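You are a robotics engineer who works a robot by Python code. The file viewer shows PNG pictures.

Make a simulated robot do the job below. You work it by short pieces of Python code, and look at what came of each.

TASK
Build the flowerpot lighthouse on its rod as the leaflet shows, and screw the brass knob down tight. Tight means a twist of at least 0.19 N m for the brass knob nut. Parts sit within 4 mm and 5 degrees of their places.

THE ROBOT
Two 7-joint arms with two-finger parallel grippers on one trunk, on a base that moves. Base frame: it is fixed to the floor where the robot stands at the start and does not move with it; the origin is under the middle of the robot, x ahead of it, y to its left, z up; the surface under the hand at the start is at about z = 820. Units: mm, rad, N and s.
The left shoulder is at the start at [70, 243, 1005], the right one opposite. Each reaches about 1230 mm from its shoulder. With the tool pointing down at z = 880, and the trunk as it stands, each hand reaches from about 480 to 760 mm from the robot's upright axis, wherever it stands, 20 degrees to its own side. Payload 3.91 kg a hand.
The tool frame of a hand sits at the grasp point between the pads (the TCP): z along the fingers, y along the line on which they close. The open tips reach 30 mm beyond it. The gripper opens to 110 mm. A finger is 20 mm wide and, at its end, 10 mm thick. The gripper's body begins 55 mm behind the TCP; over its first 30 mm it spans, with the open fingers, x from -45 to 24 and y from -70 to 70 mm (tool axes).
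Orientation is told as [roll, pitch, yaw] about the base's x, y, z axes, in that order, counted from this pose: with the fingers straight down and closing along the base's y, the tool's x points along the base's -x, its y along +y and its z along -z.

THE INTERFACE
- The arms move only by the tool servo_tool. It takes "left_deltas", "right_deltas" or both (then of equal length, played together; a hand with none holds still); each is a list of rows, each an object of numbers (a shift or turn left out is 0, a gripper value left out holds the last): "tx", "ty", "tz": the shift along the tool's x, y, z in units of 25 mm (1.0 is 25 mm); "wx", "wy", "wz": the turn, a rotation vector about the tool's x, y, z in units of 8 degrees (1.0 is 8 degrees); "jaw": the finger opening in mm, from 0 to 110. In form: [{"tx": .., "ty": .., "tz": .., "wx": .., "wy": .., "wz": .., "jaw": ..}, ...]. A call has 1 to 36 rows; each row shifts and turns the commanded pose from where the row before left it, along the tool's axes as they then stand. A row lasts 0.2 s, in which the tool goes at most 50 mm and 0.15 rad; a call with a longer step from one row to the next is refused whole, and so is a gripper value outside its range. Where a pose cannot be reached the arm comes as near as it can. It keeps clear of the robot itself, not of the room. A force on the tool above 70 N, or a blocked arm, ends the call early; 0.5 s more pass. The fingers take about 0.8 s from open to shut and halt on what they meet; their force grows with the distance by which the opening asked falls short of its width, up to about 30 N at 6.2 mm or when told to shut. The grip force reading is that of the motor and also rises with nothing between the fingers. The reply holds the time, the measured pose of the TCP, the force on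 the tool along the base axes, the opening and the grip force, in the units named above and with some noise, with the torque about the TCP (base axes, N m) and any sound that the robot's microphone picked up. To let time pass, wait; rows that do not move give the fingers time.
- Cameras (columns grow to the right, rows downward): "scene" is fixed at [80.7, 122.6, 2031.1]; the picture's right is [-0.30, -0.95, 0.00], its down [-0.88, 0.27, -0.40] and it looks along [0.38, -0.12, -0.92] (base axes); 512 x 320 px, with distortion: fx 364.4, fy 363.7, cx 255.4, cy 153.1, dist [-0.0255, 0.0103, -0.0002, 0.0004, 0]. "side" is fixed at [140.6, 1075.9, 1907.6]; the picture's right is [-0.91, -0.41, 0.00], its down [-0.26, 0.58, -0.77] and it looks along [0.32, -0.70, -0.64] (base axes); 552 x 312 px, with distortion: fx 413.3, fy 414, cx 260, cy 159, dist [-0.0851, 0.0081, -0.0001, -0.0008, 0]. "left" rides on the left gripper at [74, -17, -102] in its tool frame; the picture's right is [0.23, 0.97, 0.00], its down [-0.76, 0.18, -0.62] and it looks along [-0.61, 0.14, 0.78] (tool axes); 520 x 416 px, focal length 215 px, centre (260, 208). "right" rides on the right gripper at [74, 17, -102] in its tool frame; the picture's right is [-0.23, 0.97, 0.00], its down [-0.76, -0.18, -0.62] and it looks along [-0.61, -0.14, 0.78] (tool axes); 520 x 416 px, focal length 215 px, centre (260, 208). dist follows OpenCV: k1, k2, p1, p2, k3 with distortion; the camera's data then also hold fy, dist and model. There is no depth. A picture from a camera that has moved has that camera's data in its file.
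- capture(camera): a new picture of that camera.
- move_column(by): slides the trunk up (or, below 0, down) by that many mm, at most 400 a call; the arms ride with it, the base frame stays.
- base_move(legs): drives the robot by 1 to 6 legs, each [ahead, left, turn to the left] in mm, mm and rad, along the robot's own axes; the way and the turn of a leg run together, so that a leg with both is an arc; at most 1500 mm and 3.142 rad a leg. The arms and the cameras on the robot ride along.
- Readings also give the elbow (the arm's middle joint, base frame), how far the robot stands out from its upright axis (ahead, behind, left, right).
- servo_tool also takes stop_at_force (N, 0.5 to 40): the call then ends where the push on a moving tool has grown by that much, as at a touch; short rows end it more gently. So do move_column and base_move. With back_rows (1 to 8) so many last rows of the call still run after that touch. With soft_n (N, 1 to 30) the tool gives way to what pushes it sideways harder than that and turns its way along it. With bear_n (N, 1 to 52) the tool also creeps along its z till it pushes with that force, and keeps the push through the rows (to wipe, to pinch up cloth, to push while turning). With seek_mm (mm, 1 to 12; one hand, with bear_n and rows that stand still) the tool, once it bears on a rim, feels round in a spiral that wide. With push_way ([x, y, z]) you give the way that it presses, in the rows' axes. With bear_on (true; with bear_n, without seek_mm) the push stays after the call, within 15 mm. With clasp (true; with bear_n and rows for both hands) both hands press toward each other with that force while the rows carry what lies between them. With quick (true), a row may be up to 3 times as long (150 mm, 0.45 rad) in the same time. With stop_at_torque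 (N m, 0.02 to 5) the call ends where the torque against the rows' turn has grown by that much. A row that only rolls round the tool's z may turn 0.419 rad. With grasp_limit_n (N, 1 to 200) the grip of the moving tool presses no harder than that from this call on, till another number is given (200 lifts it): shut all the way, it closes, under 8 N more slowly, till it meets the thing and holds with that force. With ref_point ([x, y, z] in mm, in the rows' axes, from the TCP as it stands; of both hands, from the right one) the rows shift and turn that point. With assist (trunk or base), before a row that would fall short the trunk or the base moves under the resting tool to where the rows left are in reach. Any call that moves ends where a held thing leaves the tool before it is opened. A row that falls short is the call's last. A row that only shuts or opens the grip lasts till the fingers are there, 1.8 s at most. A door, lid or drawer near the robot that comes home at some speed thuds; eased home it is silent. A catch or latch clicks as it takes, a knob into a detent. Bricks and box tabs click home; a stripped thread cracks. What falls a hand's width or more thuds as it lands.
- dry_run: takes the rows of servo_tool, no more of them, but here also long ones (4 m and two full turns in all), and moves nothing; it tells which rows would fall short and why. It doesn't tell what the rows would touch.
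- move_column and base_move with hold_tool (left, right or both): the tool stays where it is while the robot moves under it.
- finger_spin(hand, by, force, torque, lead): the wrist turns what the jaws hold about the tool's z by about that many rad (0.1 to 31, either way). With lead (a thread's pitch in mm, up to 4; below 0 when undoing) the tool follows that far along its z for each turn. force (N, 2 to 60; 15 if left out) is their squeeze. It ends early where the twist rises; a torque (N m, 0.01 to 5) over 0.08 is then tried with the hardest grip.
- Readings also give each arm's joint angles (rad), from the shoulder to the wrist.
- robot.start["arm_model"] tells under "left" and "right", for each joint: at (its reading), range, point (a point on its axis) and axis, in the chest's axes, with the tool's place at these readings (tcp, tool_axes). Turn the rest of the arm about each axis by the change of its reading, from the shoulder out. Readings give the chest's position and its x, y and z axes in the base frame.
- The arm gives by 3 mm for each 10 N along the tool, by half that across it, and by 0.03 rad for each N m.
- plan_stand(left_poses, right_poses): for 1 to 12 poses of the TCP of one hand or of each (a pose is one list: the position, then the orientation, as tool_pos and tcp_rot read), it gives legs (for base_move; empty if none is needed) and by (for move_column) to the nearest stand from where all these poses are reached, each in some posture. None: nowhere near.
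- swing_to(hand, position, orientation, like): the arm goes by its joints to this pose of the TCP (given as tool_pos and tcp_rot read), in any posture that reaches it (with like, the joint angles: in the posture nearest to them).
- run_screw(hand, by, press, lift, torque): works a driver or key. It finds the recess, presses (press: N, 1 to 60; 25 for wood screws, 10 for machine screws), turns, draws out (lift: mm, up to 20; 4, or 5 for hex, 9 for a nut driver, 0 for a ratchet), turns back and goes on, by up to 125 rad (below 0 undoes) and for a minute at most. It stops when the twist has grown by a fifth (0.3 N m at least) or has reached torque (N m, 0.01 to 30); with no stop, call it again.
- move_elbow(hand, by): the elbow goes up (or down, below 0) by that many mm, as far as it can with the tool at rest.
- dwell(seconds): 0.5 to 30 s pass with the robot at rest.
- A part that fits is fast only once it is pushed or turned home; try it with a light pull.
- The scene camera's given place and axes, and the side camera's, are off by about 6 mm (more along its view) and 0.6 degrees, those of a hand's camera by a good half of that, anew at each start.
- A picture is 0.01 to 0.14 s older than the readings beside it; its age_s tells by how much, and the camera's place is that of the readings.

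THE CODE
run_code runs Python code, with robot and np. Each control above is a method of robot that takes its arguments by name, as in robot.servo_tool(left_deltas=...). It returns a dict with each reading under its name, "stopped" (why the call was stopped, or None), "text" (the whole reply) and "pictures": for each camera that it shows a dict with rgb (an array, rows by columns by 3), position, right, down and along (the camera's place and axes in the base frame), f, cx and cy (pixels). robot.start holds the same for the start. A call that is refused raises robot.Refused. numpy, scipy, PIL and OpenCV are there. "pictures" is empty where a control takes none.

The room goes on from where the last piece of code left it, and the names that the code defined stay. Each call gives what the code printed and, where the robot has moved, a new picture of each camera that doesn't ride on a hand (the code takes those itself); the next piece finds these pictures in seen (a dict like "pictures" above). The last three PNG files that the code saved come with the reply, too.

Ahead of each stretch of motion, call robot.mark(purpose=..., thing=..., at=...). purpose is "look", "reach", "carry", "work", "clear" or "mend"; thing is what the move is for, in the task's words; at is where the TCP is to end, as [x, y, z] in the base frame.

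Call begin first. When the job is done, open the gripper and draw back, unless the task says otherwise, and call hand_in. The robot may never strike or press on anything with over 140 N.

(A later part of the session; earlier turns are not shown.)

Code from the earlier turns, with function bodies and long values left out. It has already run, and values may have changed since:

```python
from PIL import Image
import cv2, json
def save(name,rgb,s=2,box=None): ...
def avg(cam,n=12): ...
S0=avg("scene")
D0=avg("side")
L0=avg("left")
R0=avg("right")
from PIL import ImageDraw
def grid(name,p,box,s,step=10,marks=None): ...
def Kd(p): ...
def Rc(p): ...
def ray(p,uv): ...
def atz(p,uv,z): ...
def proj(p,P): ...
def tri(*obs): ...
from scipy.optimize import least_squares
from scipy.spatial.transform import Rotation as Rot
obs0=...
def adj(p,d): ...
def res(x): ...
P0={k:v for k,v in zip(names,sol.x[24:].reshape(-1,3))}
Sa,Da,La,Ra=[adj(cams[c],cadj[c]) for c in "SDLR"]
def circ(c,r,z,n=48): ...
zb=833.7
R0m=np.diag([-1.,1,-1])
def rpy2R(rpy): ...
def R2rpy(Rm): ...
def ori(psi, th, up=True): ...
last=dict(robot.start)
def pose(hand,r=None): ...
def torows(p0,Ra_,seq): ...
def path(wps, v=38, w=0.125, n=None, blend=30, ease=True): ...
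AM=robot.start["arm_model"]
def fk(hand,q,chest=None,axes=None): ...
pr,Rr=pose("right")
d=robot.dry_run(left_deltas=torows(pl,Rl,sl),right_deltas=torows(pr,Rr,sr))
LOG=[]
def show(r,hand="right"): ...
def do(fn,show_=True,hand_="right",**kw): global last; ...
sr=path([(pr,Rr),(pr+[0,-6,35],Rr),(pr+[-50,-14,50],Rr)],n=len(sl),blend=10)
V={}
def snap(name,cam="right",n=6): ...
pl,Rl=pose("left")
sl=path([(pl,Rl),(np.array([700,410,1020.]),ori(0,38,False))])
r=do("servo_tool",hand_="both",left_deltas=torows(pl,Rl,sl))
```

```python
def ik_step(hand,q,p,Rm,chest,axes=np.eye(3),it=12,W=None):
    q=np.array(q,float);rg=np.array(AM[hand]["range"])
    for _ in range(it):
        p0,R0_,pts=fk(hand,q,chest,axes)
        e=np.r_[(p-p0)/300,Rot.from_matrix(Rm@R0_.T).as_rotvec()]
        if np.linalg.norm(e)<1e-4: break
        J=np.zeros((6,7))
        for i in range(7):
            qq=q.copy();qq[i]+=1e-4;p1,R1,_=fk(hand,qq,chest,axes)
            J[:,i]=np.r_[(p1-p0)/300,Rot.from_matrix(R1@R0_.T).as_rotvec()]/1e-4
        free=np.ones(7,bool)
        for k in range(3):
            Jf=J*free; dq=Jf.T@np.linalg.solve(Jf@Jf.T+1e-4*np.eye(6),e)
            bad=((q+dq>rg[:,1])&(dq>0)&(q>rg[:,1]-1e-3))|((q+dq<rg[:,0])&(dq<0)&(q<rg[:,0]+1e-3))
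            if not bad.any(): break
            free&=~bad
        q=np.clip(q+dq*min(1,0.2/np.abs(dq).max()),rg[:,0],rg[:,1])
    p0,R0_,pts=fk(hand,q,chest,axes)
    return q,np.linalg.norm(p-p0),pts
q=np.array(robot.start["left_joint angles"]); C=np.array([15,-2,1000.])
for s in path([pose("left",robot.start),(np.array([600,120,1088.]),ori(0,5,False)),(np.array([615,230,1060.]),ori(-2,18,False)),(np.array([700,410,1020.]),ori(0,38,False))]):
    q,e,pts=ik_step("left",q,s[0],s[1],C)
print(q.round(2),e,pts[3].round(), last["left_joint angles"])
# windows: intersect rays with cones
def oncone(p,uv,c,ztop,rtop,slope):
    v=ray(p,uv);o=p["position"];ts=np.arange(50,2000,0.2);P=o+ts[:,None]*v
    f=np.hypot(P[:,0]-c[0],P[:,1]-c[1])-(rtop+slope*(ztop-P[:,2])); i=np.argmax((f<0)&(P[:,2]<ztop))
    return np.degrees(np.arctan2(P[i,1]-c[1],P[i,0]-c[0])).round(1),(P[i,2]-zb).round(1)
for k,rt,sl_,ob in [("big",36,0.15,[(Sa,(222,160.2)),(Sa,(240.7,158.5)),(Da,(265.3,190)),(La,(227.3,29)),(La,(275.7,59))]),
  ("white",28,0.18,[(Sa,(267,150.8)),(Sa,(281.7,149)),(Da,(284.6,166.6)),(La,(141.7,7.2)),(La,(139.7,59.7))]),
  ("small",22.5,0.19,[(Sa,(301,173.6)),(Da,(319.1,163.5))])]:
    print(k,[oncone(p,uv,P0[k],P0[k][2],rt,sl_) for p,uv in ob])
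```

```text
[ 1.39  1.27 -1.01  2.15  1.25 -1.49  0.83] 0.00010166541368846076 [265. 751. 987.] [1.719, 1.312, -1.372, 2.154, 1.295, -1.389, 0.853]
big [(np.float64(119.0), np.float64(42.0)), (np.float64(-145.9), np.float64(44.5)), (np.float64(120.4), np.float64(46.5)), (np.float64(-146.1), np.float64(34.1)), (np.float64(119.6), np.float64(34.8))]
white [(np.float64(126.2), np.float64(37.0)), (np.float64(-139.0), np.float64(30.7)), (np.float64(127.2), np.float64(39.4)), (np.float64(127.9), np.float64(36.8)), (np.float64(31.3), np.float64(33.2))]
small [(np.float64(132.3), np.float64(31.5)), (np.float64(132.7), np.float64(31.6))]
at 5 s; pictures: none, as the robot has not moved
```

```python
rod=np.array([560,-534.5]); TH=55
def wallgap(p): return p[1]-(-921-0.105*p[0])
def segd(a,b,c0,c1):
    A=a+(b-a)*np.linspace(0,1,30)[:,None];B=c0+(c1-c0)*np.linspace(0,1,20)[:,None]
    return np.linalg.norm(A[:,None]-B[None],axis=2).min()
def sim(wps,q,C,label=""):
    worst=dict(err=0,wall=1e9,rod=1e9,j6=9,dq=0)
    for s in path(wps):
        q2,e,pts=ik_step("right",q,s[0],s[1],C); worst["dq"]=max(worst["dq"],np.abs(q2-q).max()); q=q2
        worst["err"]=max(worst["err"],e);worst["wall"]=min(worst["wall"],wallgap(pts[3]));worst["j6"]=min(worst["j6"],abs(q[5]))
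        worst["rod"]=min(worst["rod"],segd(pts[3],pts[5],np.r_[rod,830],np.r_[rod,1147]))
    print(label,q.round(2),"elbow",pts[3].round(),{k:round(float(v),2) for k,v in worst.items()})
    return q
def job(bx,by,up,psip,mid):
    C=np.array([12+bx,by,1000.+up]); q=np.array(last["right_joint angles"]);p,Rm=pose("right");p=p+[bx,by,up]
    Rp=ori(psip,TH);hp=np.array([np.cos(np.radians(psip)),np.sin(np.radians(psip)),0])
    w=[(p,Rm),(np.array([400,-420,1200.]),mid),(np.array([450,-250,1120.]),ori(20,TH))]
    cur=w[-1]; q=sim(w,q,C,"turn")
    for k,psi,hz,hs in [("big",20,74,74),("green",5,45,139),("white",27,64,145),("blue",5,35,194),("small",32,50,195),("dish",20,28,238),("yellow",20,42,255)]:
        G=np.r_[P0[k][:2],zb+hz];Rg=ori(psi,TH)
        q=sim([cur,(G-Rg[:,2]*100,Rg),(G,Rg)],q,C,"pick "+k)
        T=np.r_[rod,1147+hz+10]
        q=sim([(G,Rg),(G+[0,0,120],Rg),(T+[0,100,10],Rp),(T,Rp)],q,C," top")
        B=np.r_[rod,847+hs]
        q=sim([(T,Rp),(B,Rp),(B-hp*110+[0,0,40],Rp)],q,C," down");cur=(B-hp*110+[0,0,40],Rp)
    for k,psi,hz in [("roof",-60,31),("knob",-60,35)]:
        G=np.r_[P0[k][:2],zb+hz];Rg=ori(psi,0)
        q=sim([cur,(G+[0,0,100],Rg),(G,Rg)],q,C,"pick "+k)
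        T=np.r_[rod,1147+hz+10]
        q=sim([(G,Rg),(G+[-50,0,120],Rg),(T+[-100,0,10],Rg),(T,Rg)],q,C," top");cur=(T,Rg)
job(-260,20,110,15,ori(100,25))
```

```text
turn [ 2.13  1.2  -1.95  2.26 -2.05  0.87  0.96] elbow [  13. -711. 1225.] {'err': 0.01, 'wall': 174.03, 'rod': 268.04, 'j6': 0.83, 'dq': 0.26}
pick big [ 1.71  0.53 -1.94  1.88 -2.57  0.91  1.51] elbow [ 295. -461. 1171.] {'err': 0.0, 'wall': 219.64, 'rod': 275.03, 'j6': 0.87, 'dq': 0.09}
 top [ 2.23  1.32 -1.94  1.73 -1.52  0.88  0.19] elbow [ -46. -734. 1208.] {'err': 0.0, 'wall': 181.81, 'rod': 247.14, 'j6': 0.81, 'dq': 0.09}
 down [ 2.01  1.61 -2.09  2.   -1.82  0.57  0.25] elbow [-171. -761. 1100.] {'err': 0.0, 'wall': 141.71, 'rod': 155.61, 'j6': 0.43, 'dq': 0.08}
pick green [ 1.72  0.78 -2.03  2.23 -2.73  1.2   1.75] elbow [ 218. -577. 1161.] {'err': 0.01, 'wall': 142.16, 'rod': 264.28, 'j6': 0.57, 'dq': 0.17}
 top [ 2.2   1.33 -1.95  1.76 -1.55  0.84  0.2 ] elbow [ -50. -737. 1198.] {'err': 0.0, 'wall': 178.55, 'rod': 224.98, 'j6': 0.84, 'dq': 0.13}
 down [ 2.09  1.62 -2.04  2.01 -1.74  0.69  0.21] elbow [-170. -761. 1103.] {'err': 0.0, 'wall': 141.67, 'rod': 155.64, 'j6': 0.54, 'dq': 0.07}
pick white [ 1.71  0.82 -1.97  1.97 -2.54  0.66  1.26] elbow [ 206. -591. 1157.] {'err': 0.0, 'wall': 142.63, 'rod': 241.91, 'j6': 0.62, 'dq': 0.1}
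 top [ 2.29  1.32 -2.02  1.74 -1.52  0.84  0.19] elbow [ -50. -735. 1212.] {'err': 0.0, 'wall': 181.23, 'rod': 239.34, 'j6': 0.66, 'dq': 0.09}
 down [ 2.17  1.62 -2.11  2.01 -1.73  0.7   0.21] elbow [-170. -761. 1102.] {'err': 0.0, 'wall': 141.77, 'rod': 155.78, 'j6': 0.53, 'dq': 0.08}
pick blue [ 1.73  0.63 -2.05  2.18 -2.7   1.25  1.84] elbow [ 267. -511. 1173.] {'err': 0.01, 'wall': 142.2, 'rod': 263.28, 'j6': 0.7, 'dq': 0.15}
 top [ 2.25  1.33 -2.02  1.76 -1.55  0.81  0.2 ] elbow [ -53. -737. 1201.] {'err': 0.0, 'wall': 178.01, 'rod': 217.74, 'j6': 0.81, 'dq': 0.13}
 down [ 2.21  1.6  -2.05  2.   -1.68  0.78  0.2 ] elbow [-164. -761. 1108.] {'err': 0.0, 'wall': 142.44, 'rod': 159.92, 'j6': 0.61, 'dq': 0.07}
pick small [ 1.77  1.06 -2.08  2.21 -2.63  0.59  1.21] elbow [ 101. -677. 1156.] {'err': 0.01, 'wall': 142.66, 'rod': 265.26, 'j6': 0.59, 'dq': 0.11}
 top [ 2.37  1.31 -2.15  1.75 -1.51  0.8   0.2 ] elbow [ -55. -734. 1221.] {'err': 0.0, 'wall': 181.08, 'rod': 228.71, 'j6': 0.59, 'dq': 0.11}
 down [ 2.35  1.61 -2.18  2.   -1.68  0.79  0.19] elbow [-164. -761. 1106.] {'err': 0.0, 'wall': 142.56, 'rod': 161.63, 'j6': 0.59, 'dq': 0.08}
pick dish [ 1.73  0.47 -2.05  2.1  -2.72  1.08  1.77] elbow [ 306. -436. 1180.] {'err': 0.01, 'wall': 142.98, 'rod': 263.53, 'j6': 0.73, 'dq': 0.14}
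 top [ 2.36  1.32 -2.17  1.77 -1.53  0.77  0.21] elbow [ -58. -736. 1215.] {'err': 0.0, 'wall': 178.97, 'rod': 212.76, 'j6': 0.74, 'dq': 0.11}
 down [ 2.4   1.59 -2.16  1.98 -1.64  0.85  0.19] elbow [-157. -761. 1116.] {'err': 0.0, 'wall': 143.64, 'rod': 171.5, 'j6': 0.65, 'dq': 0.07}
pick yellow [ 1.81  0.92 -2.15  2.07 -2.7   0.69  1.47] elbow [ 158. -632. 1181.] {'err': 0.01, 'wall': 144.15, 'rod': 255.7, 'j6': 0.66, 'dq': 0.14}
 top [ 2.49  1.29 -2.31  1.76 -1.48  0.74  0.19] elbow [ -61. -731. 1239.] {'err': 0.0, 'wall': 183.18, 'rod': 222.78, 'j6': 0.63, 'dq': 0.11}
 down [ 2.57  1.58 -2.3   1.97 -1.62  0.88  0.18] elbow [-153. -761. 1120.] {'err': 0.0, 'wall': 144.25, 'rod': 178.65, 'j6': 0.64, 'dq': 0.08}
pick roof [ 1.89  0.13 -2.1   1.59 -1.21  1.1   2.33] elbow [ 331. -259. 1268.] {'err': 0.01, 'wall': 145.54, 'rod': 264.5, 'j6': 0.89, 'dq': 0.19}
 top [ 2.28  0.97 -2.16  1.37 -1.2   1.67  1.35] elbow [  77. -648. 1314.] {'err': 0.0, 'wall': 226.48, 'rod': 229.19, 'j6': 1.11, 'dq': 0.09}
pick knob [ 1.81  0.32 -2.13  1.25 -1.17  1.21  1.83] elbow [ 325. -361. 1220.] {'err': 0.0, 'wall': 285.19, 'rod': 201.64, 'j6': 1.21, 'dq': 0.05}
 top [ 2.29  0.97 -2.18  1.37 -1.19  1.67  1.34] elbow [  76. -646. 1318.] {'err': 0.0, 'wall': 230.44, 'rod': 233.02, 'j6': 1.22, 'dq': 0.09}
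at 5 s; pictures: none, as the robot has not moved
```

```python
snap("r2")
robot.mark(purpose="reach",thing="big red pot (stand from which rod and parts are reached)",at=[331,-537,1232])
r=do("base_move",legs=[[-260,20,0]],hand_="both")
snap("r3")
r=do("move_column",by=110,hand_="both")
snap("r4")
grid("a.png",V["r4"],(0,0,520,260),3,20)
```

```text
t 6.7 stopped: None
left {'tool_pos': [441.6, 427.1, 1018.5], 'tcp_rot': [-0.001, -0.655, -0.003], 'force': [0.2, -0.2, 0.3], 'ft_torque': [-0.01, 0.0, -0.02], 'gripper_width': 110.0, 'finger_force': 0.1, 'joint angles': [1.716, 1.307, -1.374, 2.15, 1.293, -1.389, 0.855], 'elbow': [-18.7, 775.3, 1034.3]}
right {'tool_pos': [329.4, -539.8, 1119.7], 'tcp_rot': [0.002, 0.007, -0.002], 'force': [0.6, 0.5, 0.5], 'ft_torque': [-0.02, 0.01, 0.01], 'gripper_width': 109.9, 'finger_force': 0.1, 'joint angles': [2.234, 1.365, -1.707, 1.868, -1.276, 2.014, -2.581], 'elbow': [-76.9, -744.5, 1091.8]}
{'robot x, y, heading': [-261.7, 21.1, -0.002], 'chest position': [-255.6, 19.8, 1003.0]}
t 8.6 stopped: None
left {'tool_pos': [439.9, 427.1, 1128.4], 'tcp_rot': [-0.003, -0.656, 0.0], 'force': [-1.3, -0.4, 0.4], 'ft_torque': [-0.02, -0.03, -0.01], 'gripper_width': 110.0, 'finger_force': 0.0, 'joint angles': [1.714, 1.311, -1.368, 2.152, 1.293, -1.391, 0.855], 'elbow': [-16.3, 774.4, 1144.6]}
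right {'tool_pos': [328.0, -538.8, 1232.0], 'tcp_rot': [0.002, 0.0, -0.001], 'force': [1.1, -0.6, -1.1], 'ft_torque': [0.0, 0.03, 0.0], 'gripper_width': 109.9, 'finger_force': 0.0, 'joint angles': [2.232, 1.367, -1.702, 1.869, -1.276, 2.018, -2.58], 'elbow': [-77.1, -743.3, 1200.8]}
{'robot x, y, heading': [-262.7, 20.7, 0.001], 'chest position': [-254.1, 20.0, 1112.7]}
at 9 s; pictures: scene, side, a.png
```

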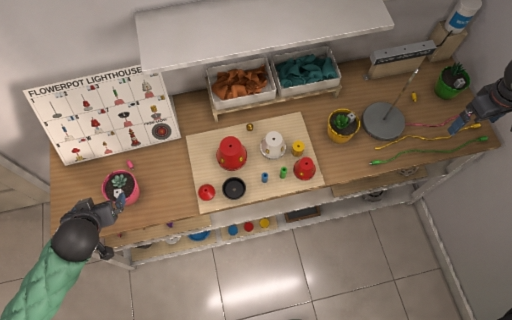

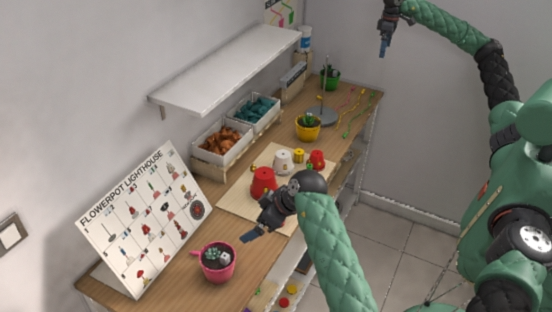

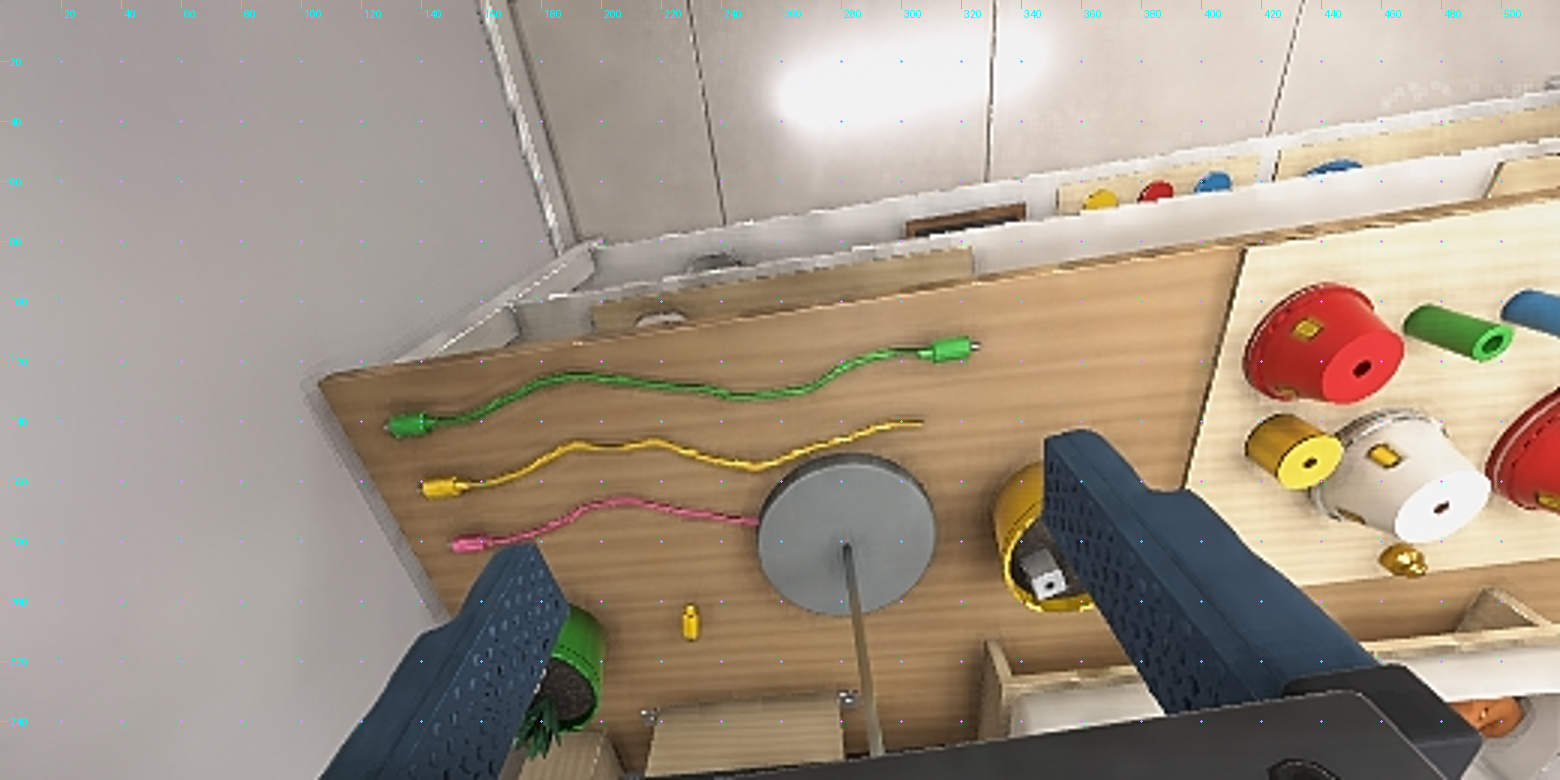

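```python
def go(wps,hand="right",jaw=None,dry=True,v=38,w=0.125,n=None,blend=30,ease=True,hold=0,show_=True,**kw):
    p,Rm=pose(hand)
    seq=path([(p,Rm)]+[(np.array(a,float),B) for a,B in wps],v=v,w=w,n=n,blend=blend,ease=ease)
    seq+= [seq[-1]]*hold
    rows=torows(p,Rm,seq)
    if jaw is not None: rows[0]["jaw"]=float(jaw)
    if dry:
        d=robot.dry_run(**{hand+"_deltas":rows})
        if "every row is in reach" not in d["text"]:
            print("DRY:",d["text"]); raise RuntimeError("not reachable")
    r=do("servo_tool",show_=show_,hand_=hand,**{hand+"_deltas":rows},**kw)
    print("rows",len(rows),"miss",(pose(hand)[0]-seq[-1][0]).round(1),"rot miss",Rot.from_matrix(pose(hand)[1]@seq[-1][1].T).as_rotvec().round(3))
    return r
robot.mark(purpose="reach",thing="big red pot",at=[594,43,905])
r=go([((390,-450,1215),ori(100,25)),((450,-350,1150),ori(18,TH))],w=0.135)
snap("r5")
grid("a.png",V["r5"],(0,0,520,300),3,20)
```

```text
t 14.0 stopped: None
right {'tool_pos': [449.4, -350.0, 1150.5], 'tcp_rot': [0.004, 0.961, -2.824], 'force': [0.6, -0.4, -0.8], 'ft_torque': [-0.01, 0.01, 0.01], 'gripper_width': 109.9, 'finger_force': 0.1, 'joint angles': [2.168, 1.351, -1.902, 2.203, -1.888, 0.888, 0.7], 'elbow': [-61.9, -742.0, 1191.8]}
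{"right joints allow a turn about the tool's z of": [2.269, -3.665], 'robot x, y, heading': [-262.7, 20.7, 0.001], 'chest position': [-254.6, 19.9, 1113.1]}
rows 24 miss [-0.6  0.   0.5] rot miss [-0.002 -0.002  0.   ]
at 14 s; pictures: scene, side, a.png
```

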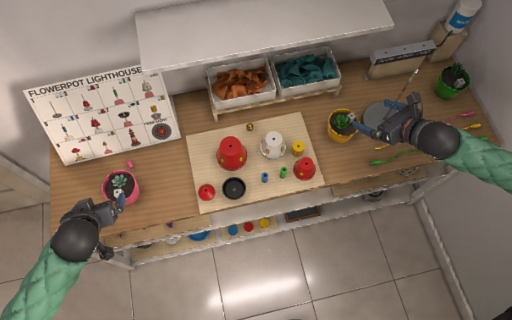

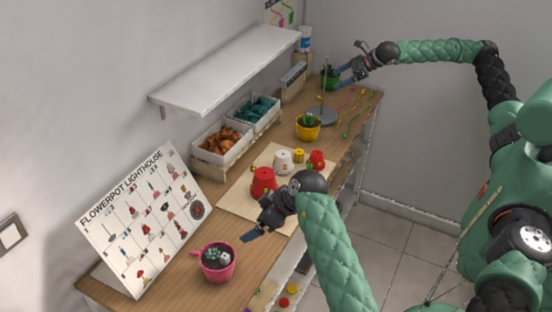

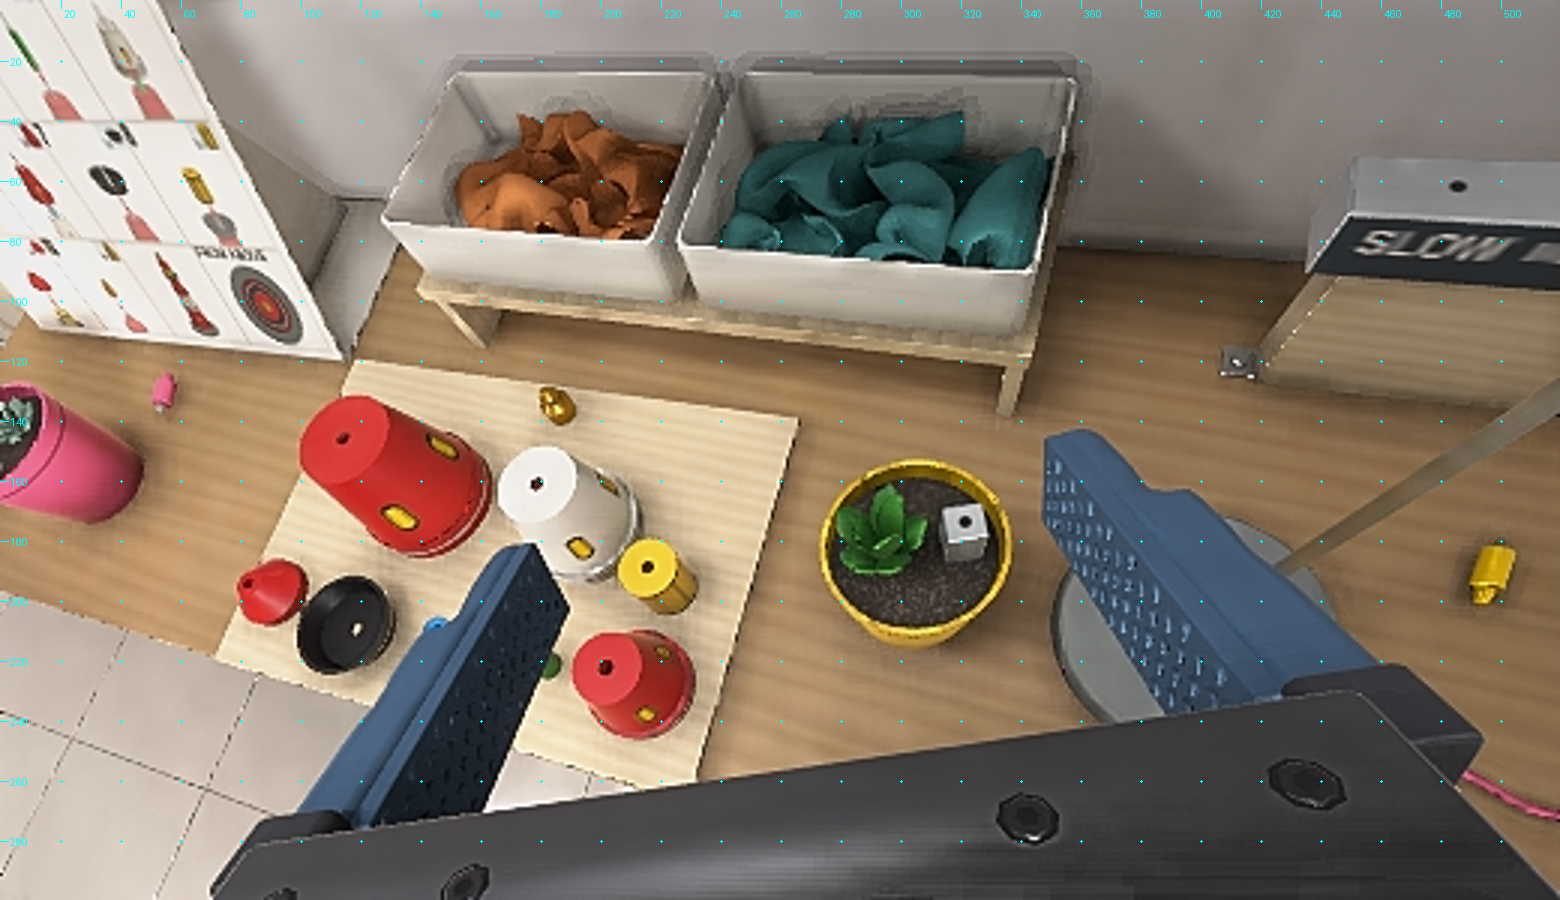

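```python
Rg=ori(20,TH); G=np.array([594,43,902.]); pre=G-Rg[:,2]*115
r=go([(pre+[-10,-110,45],Rg),(pre,Rg)],blend=50)
snap("r6")
grid("a.png",V["r6"],(0,0,520,300),3,20)
```

```text
t 17.9 stopped: None
right {'tool_pos': [505.6, 9.6, 967.1], 'tcp_rot': [-0.005, 0.958, -2.799], 'force': [-0.5, -0.7, 0.2], 'ft_torque': [-0.02, 0.0, 0.02], 'gripper_width': 109.9, 'finger_force': 0.1, 'joint angles': [1.777, 0.649, -1.878, 2.124, -2.532, 1.044, 1.504], 'elbow': [250.0, -521.2, 1197.5]}
{"right joints allow a turn about the tool's z of": [2.443, -5.236], 'robot x, y, heading': [-262.7, 20.8, 0.003], 'chest position': [-252.1, 22.5, 1117.7]}
rows 13 miss [ 0.1 -1.2 -0.9] rot miss [ 0.002  0.003 -0.002]
at 18 s; pictures: scene, side, a.png
```

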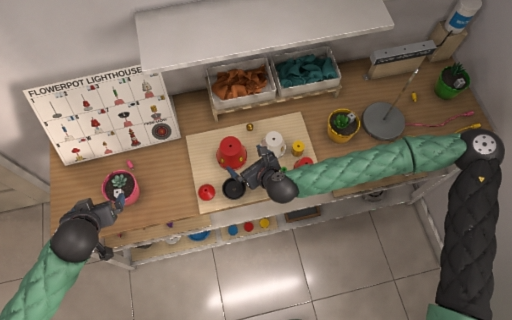

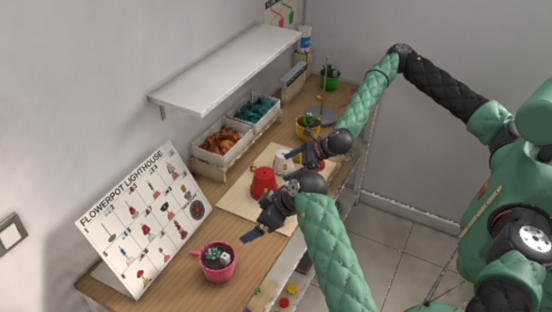

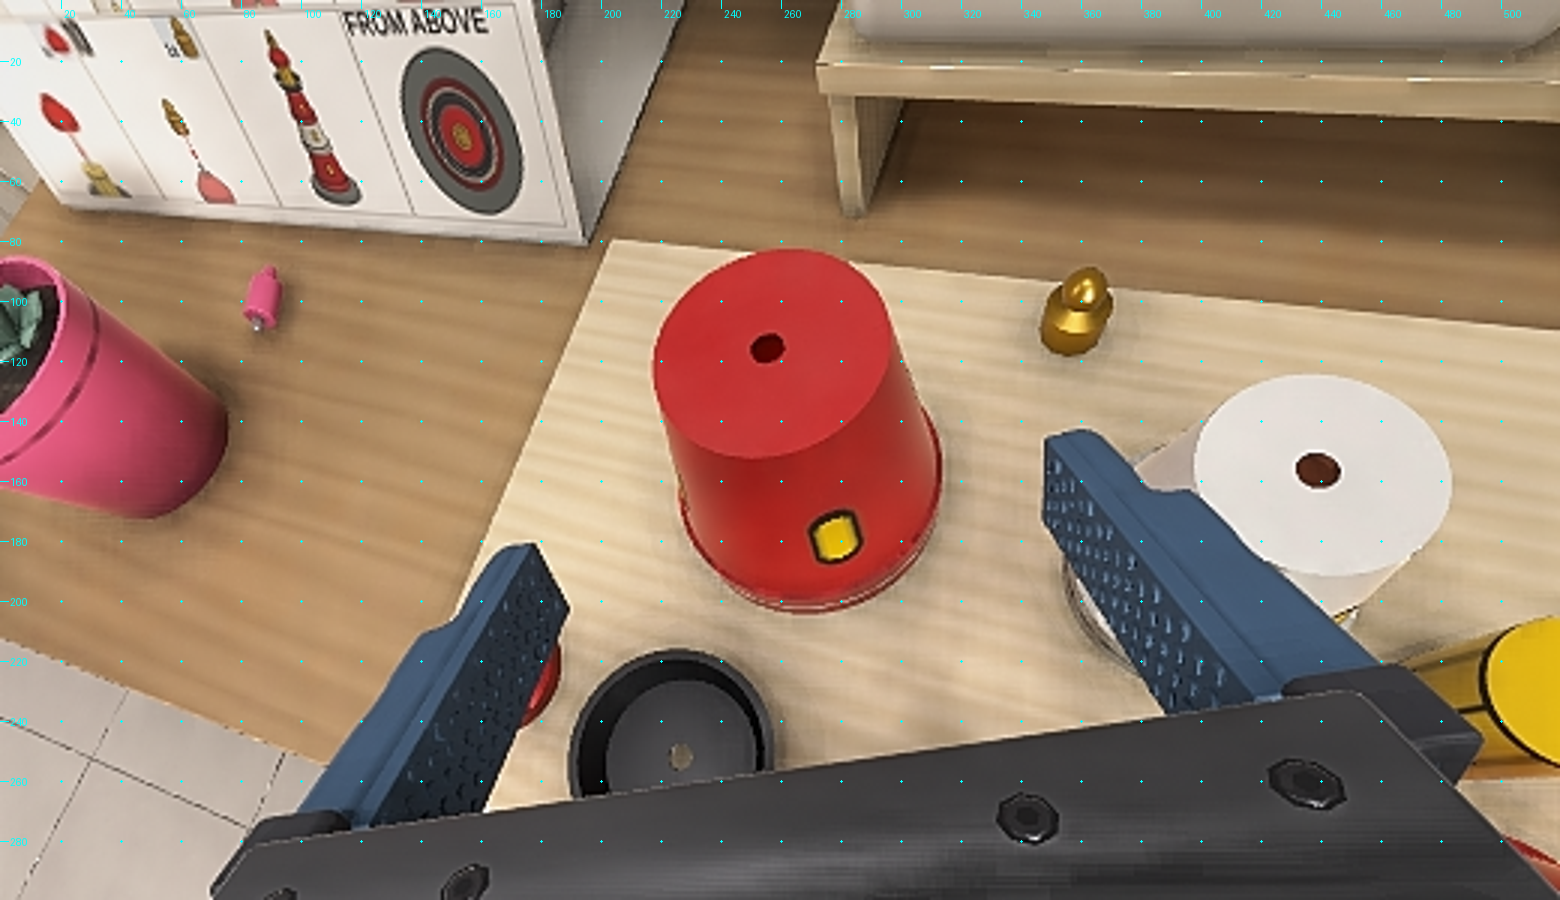

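```python
V["r0"]=dict(R0,tool=pose("right",robot.start))
for k in ["r0","r1","r2","r3","r4","r5","r6"]:
    p=V[k];t,Rm=p["tool"]; print(k,(Rm.T@(p["position"]-t)).round(1),(Rm.T@p["along"]).round(4),(Rm.T@p["right"]).round(4))
def blob(p,uv,r,dark=True,ch=None):
    g=p["rgb"].astype(float); g=g.mean(2) if ch is None else g[:,:,ch]
    u,v=uv
    for _ in range(4):
        Y,X=np.mgrid[0:g.shape[0],0:g.shape[1]];D=np.hypot(X-u,Y-v)
        bg=np.median(g[(D>r+1)&(D<r+2.5)]); m=D<=r+1
        w=(bg-g[m]) if dark else (g[m]-bg)
        top=np.percentile(w,75 if r>3 else 90); w=np.clip(w/top*1.6-0.3,0,1)
        u,v=(X[m]*w).sum()/w.sum(),(Y[m]*w).sum()/w.sum()
    return (round(float(u),2),round(float(v),2))
def tiles(name,items,half=10,s=10,cols=7):
    n=len(items);W=(2*half+1)*s;im=Image.new("RGB",(W*min(cols,n),W*((n+cols-1)//cols)));d=ImageDraw.Draw(im)
    for i,(lab,p,uv) in enumerate(items):
        Mx=np.array([[1/s,0,uv[0]-(W/2-0.5)/s],[0,1/s,uv[1]-(W/2-0.5)/s]])
        t=cv2.warpAffine(p["rgb"].astype(np.float32),Mx,(W,W),flags=cv2.INTER_CUBIC|cv2.WARP_INVERSE_MAP)
        x,y=(i%cols)*W,(i//cols)*W; im.paste(Image.fromarray(np.clip(t,0,255).astype(np.uint8)),(x,y))
        c=W/2-0.5; d.line([(x+c-6,y+c),(x+c+6,y+c)],fill=(0,255,255)); d.line([(x+c,y+c-6),(x+c,y+c+6)],fill=(0,255,255)); d.text((x+2,y+2),lab,fill=(0,255,255))
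    im.save(name)
OB={}
def addob(pt,view,uv): OB.setdefault(pt,{})[view]=tuple(uv)
for pt,view,uv,r,dk,ch in [("big","r6",(255.3,115.5),6,1,0),("big","r5",(113.8,145.7),2.5,1,0),("white","r6",(439,156.3),8,1,None),("white","r5",(178.3,160.7),2.5,1,None),("white","r4",(479.7,168.7),3,1,None),
  ("yellow","r5",(215.3,188.5),2.5,1,0),("yellow","r4",(436.3,153.8),2.5,1,0),("small","r5",(201.5,222),2.7,1,0),("small","r4",(453.3,122.3),3.3,1,0),("dish","r6",(226.3,251.7),4.5,0,None),("dish","r5",(118.3,209.3),3,0,None),
  ("green","r4",(497,113.5),3.3,1,1),("roof","r5",(82,194),2,1,0),("sens","r1",(405.7,60.7),4,1,None),("sens","r5",(321,173.5),2.3,1,None),("sens","r4",(349.3,194.5),1.5,1,None),
  ("dot1","r1",(258.5,229.3),2.3,1,None),("dot1","r5",(485.5,61.7),3,1,None),("dot1","r0",(240.7,231.3),3,1,None),("dot2","r1",(214.7,233.5),2.3,1,None),("dot2","r0",(187,236.3),3,1,None)]:
    addob(pt,view,blob(V[view],uv,r,dk,ch))
for pt,view,uv in [("cFR","r0",(470.5,92)),("cFR","r1",(444.7,116.3)),("cFR","r5",(265.5,139.3)),("cFL","r5",(117.5,119.3)),("cFL","r6",(203.3,79.3)),("cNR","r4",(414,82.7)),
   ("brk","r0",(265.5,175)),("brk","r1",(275.5,182)),("brk","r5",(412.5,120.3)),("brk","r4",(282.3,232.3)),("rodt","r1",(305.2,166.5)),("leafc","r5",(113.5,119.3)),("leafc","r6",(195,81)),("leafk","r6",(153.5,45)),("leafk","r5",(88,101.5))]:
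    addob(pt,view,uv)
tiles("a.png",[(pt+" "+v,V[v],uv) for pt in OB for v,uv in OB[pt].items()])
```

```text
r0 [  73.9   17.1 -102.4] [-0.6065 -0.1411  0.7826] [-2.263e-01  9.741e-01  2.000e-04]
r1 [  74.4   16.1 -101.2] [-0.6059 -0.1415  0.7829] [-2.267e-01  9.739e-01  6.000e-04]
r2 [  73.8   15.2 -103.2] [-0.6052 -0.1423  0.7833] [-0.2277  0.9737  0.001 ]
r3 [  72.7   17.4 -102.5] [-0.6084 -0.1435  0.7806] [-2.285e-01  9.736e-01  7.000e-04]
r4 [  73.    16.6 -102.9] [-0.605  -0.1431  0.7832] [-0.2279  0.9737  0.0018]
r5 [  74.5   17.9 -102.3] [-0.606  -0.1425  0.7826] [-0.2273  0.9738  0.0013]
r6 [  74.6   17.9 -101.6] [-0.6056 -0.1429  0.7827] [-0.2268  0.974   0.0024]
at 18 s; pictures: a.png
```

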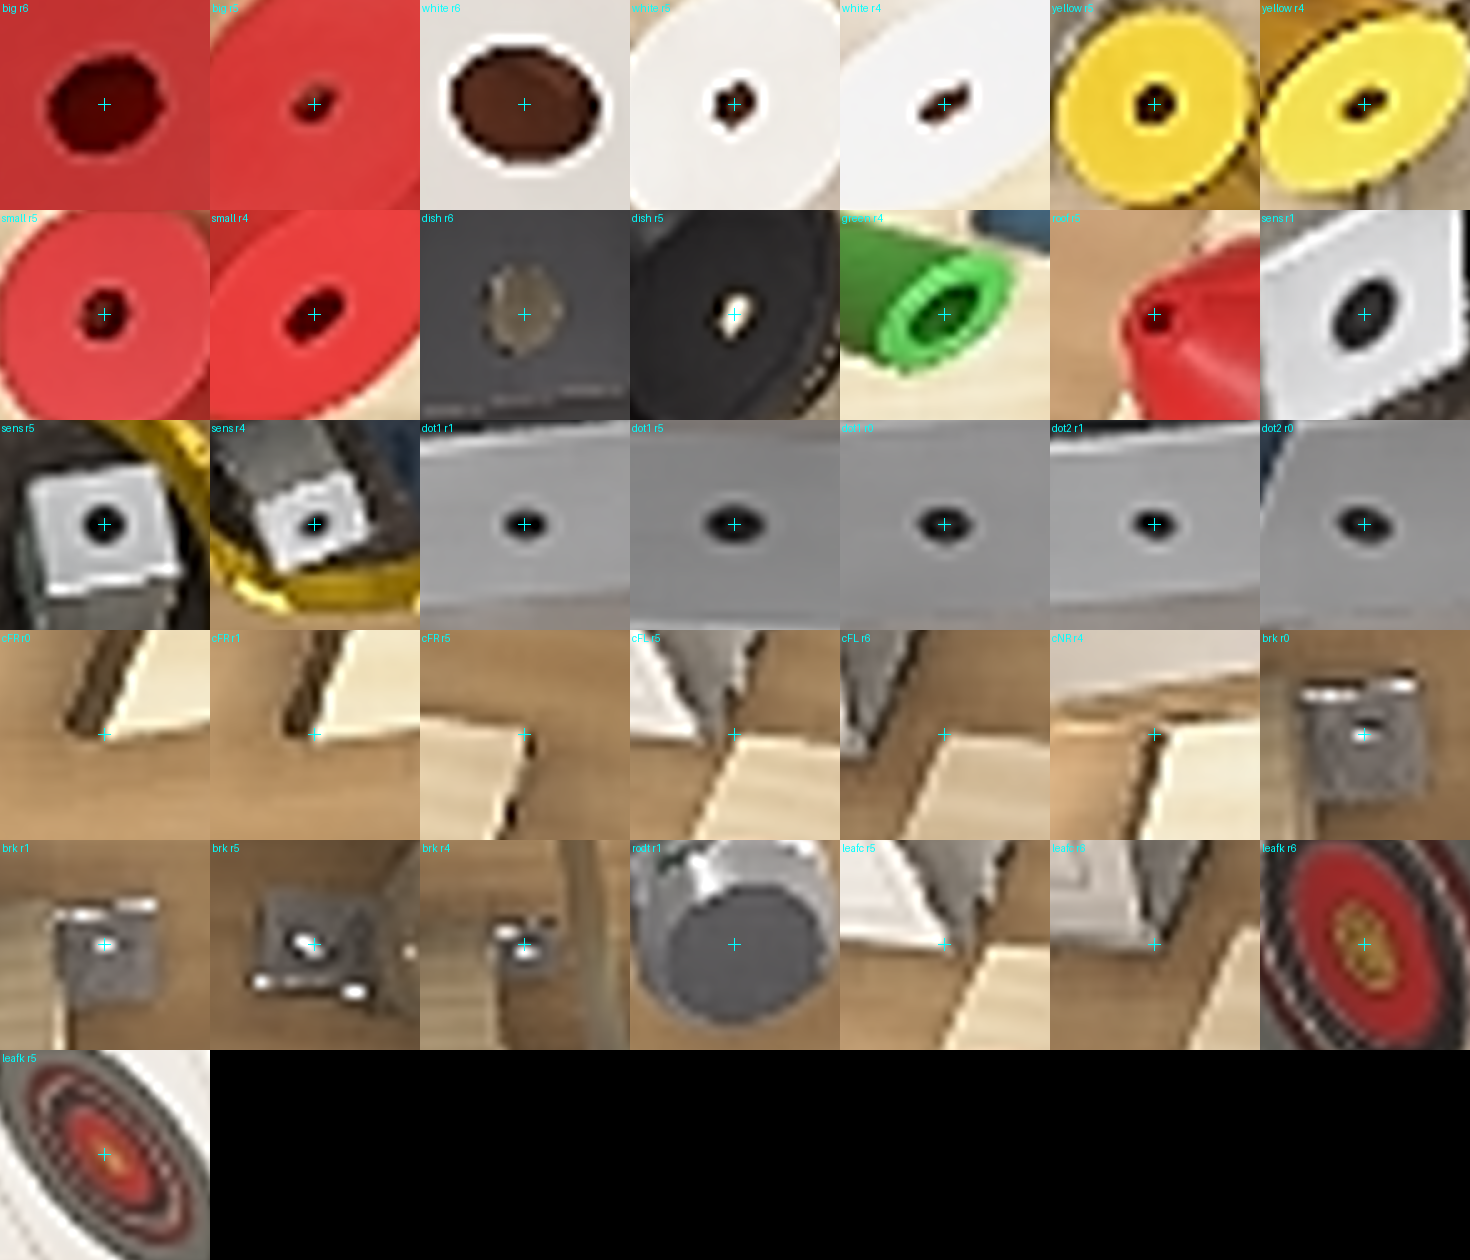

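```python
V["l0"]=dict(L0,tool=pose("left",robot.start))
for k in ["l0","l1","l2"]:
    p=V[k];t,Rm=p["tool"]; print(k,(Rm.T@(p["position"]-t)).round(1),(Rm.T@p["along"]).round(4),(Rm.T@p["right"]).round(4))
addob("rodt","r1",(305.2,167.1)); addob("cFR","r0",(470.4,92.5)); addob("cFR","r1",(444.6,116.7)); addob("cFR","r5",(265.8,138.9));addob("cNR","r4",(415.2,82.4));addob("leafc","r5",(114.2,119.8));addob("leafc","r6",(194.7,80.9))
V["S"]=S0;V["D"]=D0
for k,o in obs0.items():
    if k in("knob","plug","rodt","rodb"): continue
    for c,uv in o.items():
        if c in "SD": addob(k,c,uv)
addob("sens","S",(351.1,115))
del OB["dish"]["r5"]
def BA(OB,pert=(0.3,0.001),verbose=True,fit_f=False):
    pts=[k for k in OB if len(OB[k])>=2]; views=sorted({v for k in pts for v in OB[k]}); hv=[v for v in views if v[0]=="r"]
    X0=np.array([tri(*[(V[v],uv) for v,uv in OB[k].items()])[0] for k in pts])
    sm=np.array([2.5,2.5,6,.006,.006,.006]);sf=np.array([4,4,8,.008,.008,.008]);sp=np.array([pert[0]]*3+[pert[1]]*3)
    def cams_(x):
        cs={}
        for i,v in enumerate(hv):
            cs[v]=adj(V[v],x[:6]*sm+x[21+6*i:27+6*i]*sp); cs[v]["f"]=V[v]["f"]+x[18]*(2 if fit_f else 0.01); cs[v]["cx"]=259.5+x[19]*0.5; cs[v]["cy"]=207.5+x[20]*0.5
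        cs["S"]=adj(V["S"],x[6:12]*sf);cs["D"]=adj(V["D"],x[12:18]*sf); return cs
    n0=21+6*len(hv)
    def res(x,det=False):
        cs=cams_(x);X=x[n0:].reshape(-1,3);r=[x[:n0]];out=[]
        for v in views:
            ii=[i for i,k in enumerate(pts) if v in OB[k]]
            e=proj(cs[v],X[ii])-np.array([OB[pts[i]][v] for i in ii]); r.append(e.ravel()/0.3)
            out+=[(v,pts[i],ee.round(1)) for i,ee in zip(ii,e) if np.abs(ee).max()>0.45]
        if det: return out
        zz=[X[pts.index(k),2] for k in("cFR","cFL","cNR")]; r.append(np.diff(zz)/0.3)
        return np.concatenate(r)
    s=least_squares(res,np.r_[np.zeros(n0),X0.ravel()],loss="soft_l1")
    cov=np.linalg.inv(s.jac.T@s.jac);sd=np.sqrt(np.diag(cov))
    X=dict(zip(pts,s.x[n0:].reshape(-1,3)))
    cal=dict(d=s.x[:6]*sm,f=V[hv[0]]["f"]+s.x[18]*(2 if fit_f else 0.01),cx=259.5+s.x[19]*.5,cy=207.5+s.x[20]*.5,S=s.x[6:12]*sf,D=s.x[12:18]*sf)
    if verbose:
        print("cost",round(s.cost,1),"mount",cal["d"].round(4),"sd",(sd[:6]*sm).round(4),cal["f"],cal["cx"],cal["cy"])
        for i,v in enumerate(hv): print(v,(s.x[21+6*i:27+6*i]).round(1),end="; ")
        print();print(res(s.x,True))
        for i,k in enumerate(pts): print(k,X[k].round(1),sd[n0+3*i:n0+3*i+3].round(1))
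    return cal,X
cal,X=BA(OB)
cal2,X2=BA(OB,fit_f=True,verbose=False);print(cal2, X2["big"],X2["cFR"])
```

```text
l0 [ 76.8 -17.9 -99.8] [-0.6074  0.1433  0.7814] [ 0.2285  0.9735 -0.001 ]
l1 [  73.6  -17.7 -101.4] [-0.6073  0.1416  0.7818] [ 2.266e-01  9.741e-01 -3.000e-04]
l2 [  75.5  -18.8 -101. ] [-0.6088  0.1398  0.7809] [0.2257 0.9741 0.0016]
cost 11.9 mount [-2.3236e+00 -8.5910e-01  1.4422e+00  6.0000e-04  1.1000e-03 -6.5000e-03] sd [1.1427e+00 1.2816e+00 4.4016e+00 2.6000e-03 1.8000e-03 2.2000e-03] 214.70016139328644 259.5488151612106 207.54099446710873
r0 [ 0.  -0.3 -0.4  0.5  0.4  0. ]; r1 [-0.   0.5  0.2 -1.4 -0.3  0.1]; r4 [-0.1 -0.2  0.1  0.4 -0.1 -0.3]; r5 [ 0.  -0.2  0.1 -0.   0.3  0. ]; r6 [-0.1  0.2 -0.   0.1 -0.2 -0. ]; 
[('S', 'cFL', array([-0. ,  0.6]))]
big [593.6  42.8 928.9] [2.2 1.  4.2]
white [ 580.8 -106.9  911.6] [2.2 0.6 4.2]
yellow [ 541.7 -185.8  880. ] [2.2 0.9 4.3]
small [ 466.4 -183.8  897.7] [2.1 0.9 4.3]
dish [473.3  70.8 836.6] [2.1 1.  4.5]
green [ 469.7 -104.7  894.7] [2.2 1.  4.3]
roof [493.  164.  861.5] [2.2 1.3 4.4]
sens [ 573.7 -389.   930.4] [2.2 0.6 4.3]
dot1 [ 760.3 -601.2  966. ] [3.1 1.1 4.6]
dot2 [ 753.3 -675.1  966.7] [4.4 2.6 5.7]
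cFR [ 692.7 -257.2  833.6] [2.3 0.9 4.4]
cFL [726.8 181.3 833.7] [2.6 1.4 4.4]
cNR [ 394.3 -234.6  833.7] [2.2 1.  4.4]
brk [ 762.3 -565.2  827.7] [2.9 0.8 4.8]
leafc [727.7 199.3 829.1] [3.2 2.6 4.8]
leafk [751.8 256.3 870.9] [3.6 3.4 4.8]
blue [474.4 -40.2 879.9] [2.3 1.5 4.7]
{'d': array([-1.92681738e+00, -8.24434085e-01,  3.14735011e-01,  1.16454603e-03,
        6.06912072e-04, -6.56384635e-03]), 'f': np.float64(215.80285294068085), 'cx': np.float64(259.4620656860622), 'cy': np.float64(207.52377231433127), 'S': array([ 0.05012832, -2.18359567,  0.05951101,  0.00309114,  0.0064473 ,
        0.01128309]), 'D': array([-1.50615364e+00, -1.17802194e+00,  7.94982147e-01,  7.32858381e-03,
       -4.24702414e-04, -1.52494015e-03])} [593.94300546  42.4558924  928.64852363] [ 692.82836925 -257.33036591  833.47829019]
at 18 s; pictures: none, as the robot has not moved
```

```python
# nominal mount in the tool frame
al=np.array([-0.6060,-0.1420,0.7827]);al/=np.linalg.norm(al); rt=np.array([-0.2275,0.9738,0.0]); rt-=al*(rt@al); rt/=np.linalg.norm(rt); dn=np.cross(al,rt)
MN=dict(position=np.array([74.,17,-102]),right=rt,down=dn,along=al,f=214.7,cx=259.5,cy=207.5)
FP=np.array([[10,55,30],[-10,55,30],[10,-55,30],[-10,-55,30.]])
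mt=adj(MN,cal["d"]); print(proj(mt,FP))
allr=np.mean([V[k]["rgb"] for k in["r5","r6"]],0)
grid("a.png",V["r6"],(330,130,400,200),12,5,marks=proj(mt,FP))
grid("b.png",V["r5"],(140,165,210,235),12,5,marks=proj(mt,FP))
grid("c.png",V["r6"],(140,165,210,235),12,5,marks=proj(mt,FP))
```

```text
[[345.23813196 145.86496918]
 [344.66023161 173.17654493]
 [183.76729649 179.08837529]
 [195.25043941 201.33356977]]
at 18 s; pictures: a.png, b.png, c.png
```

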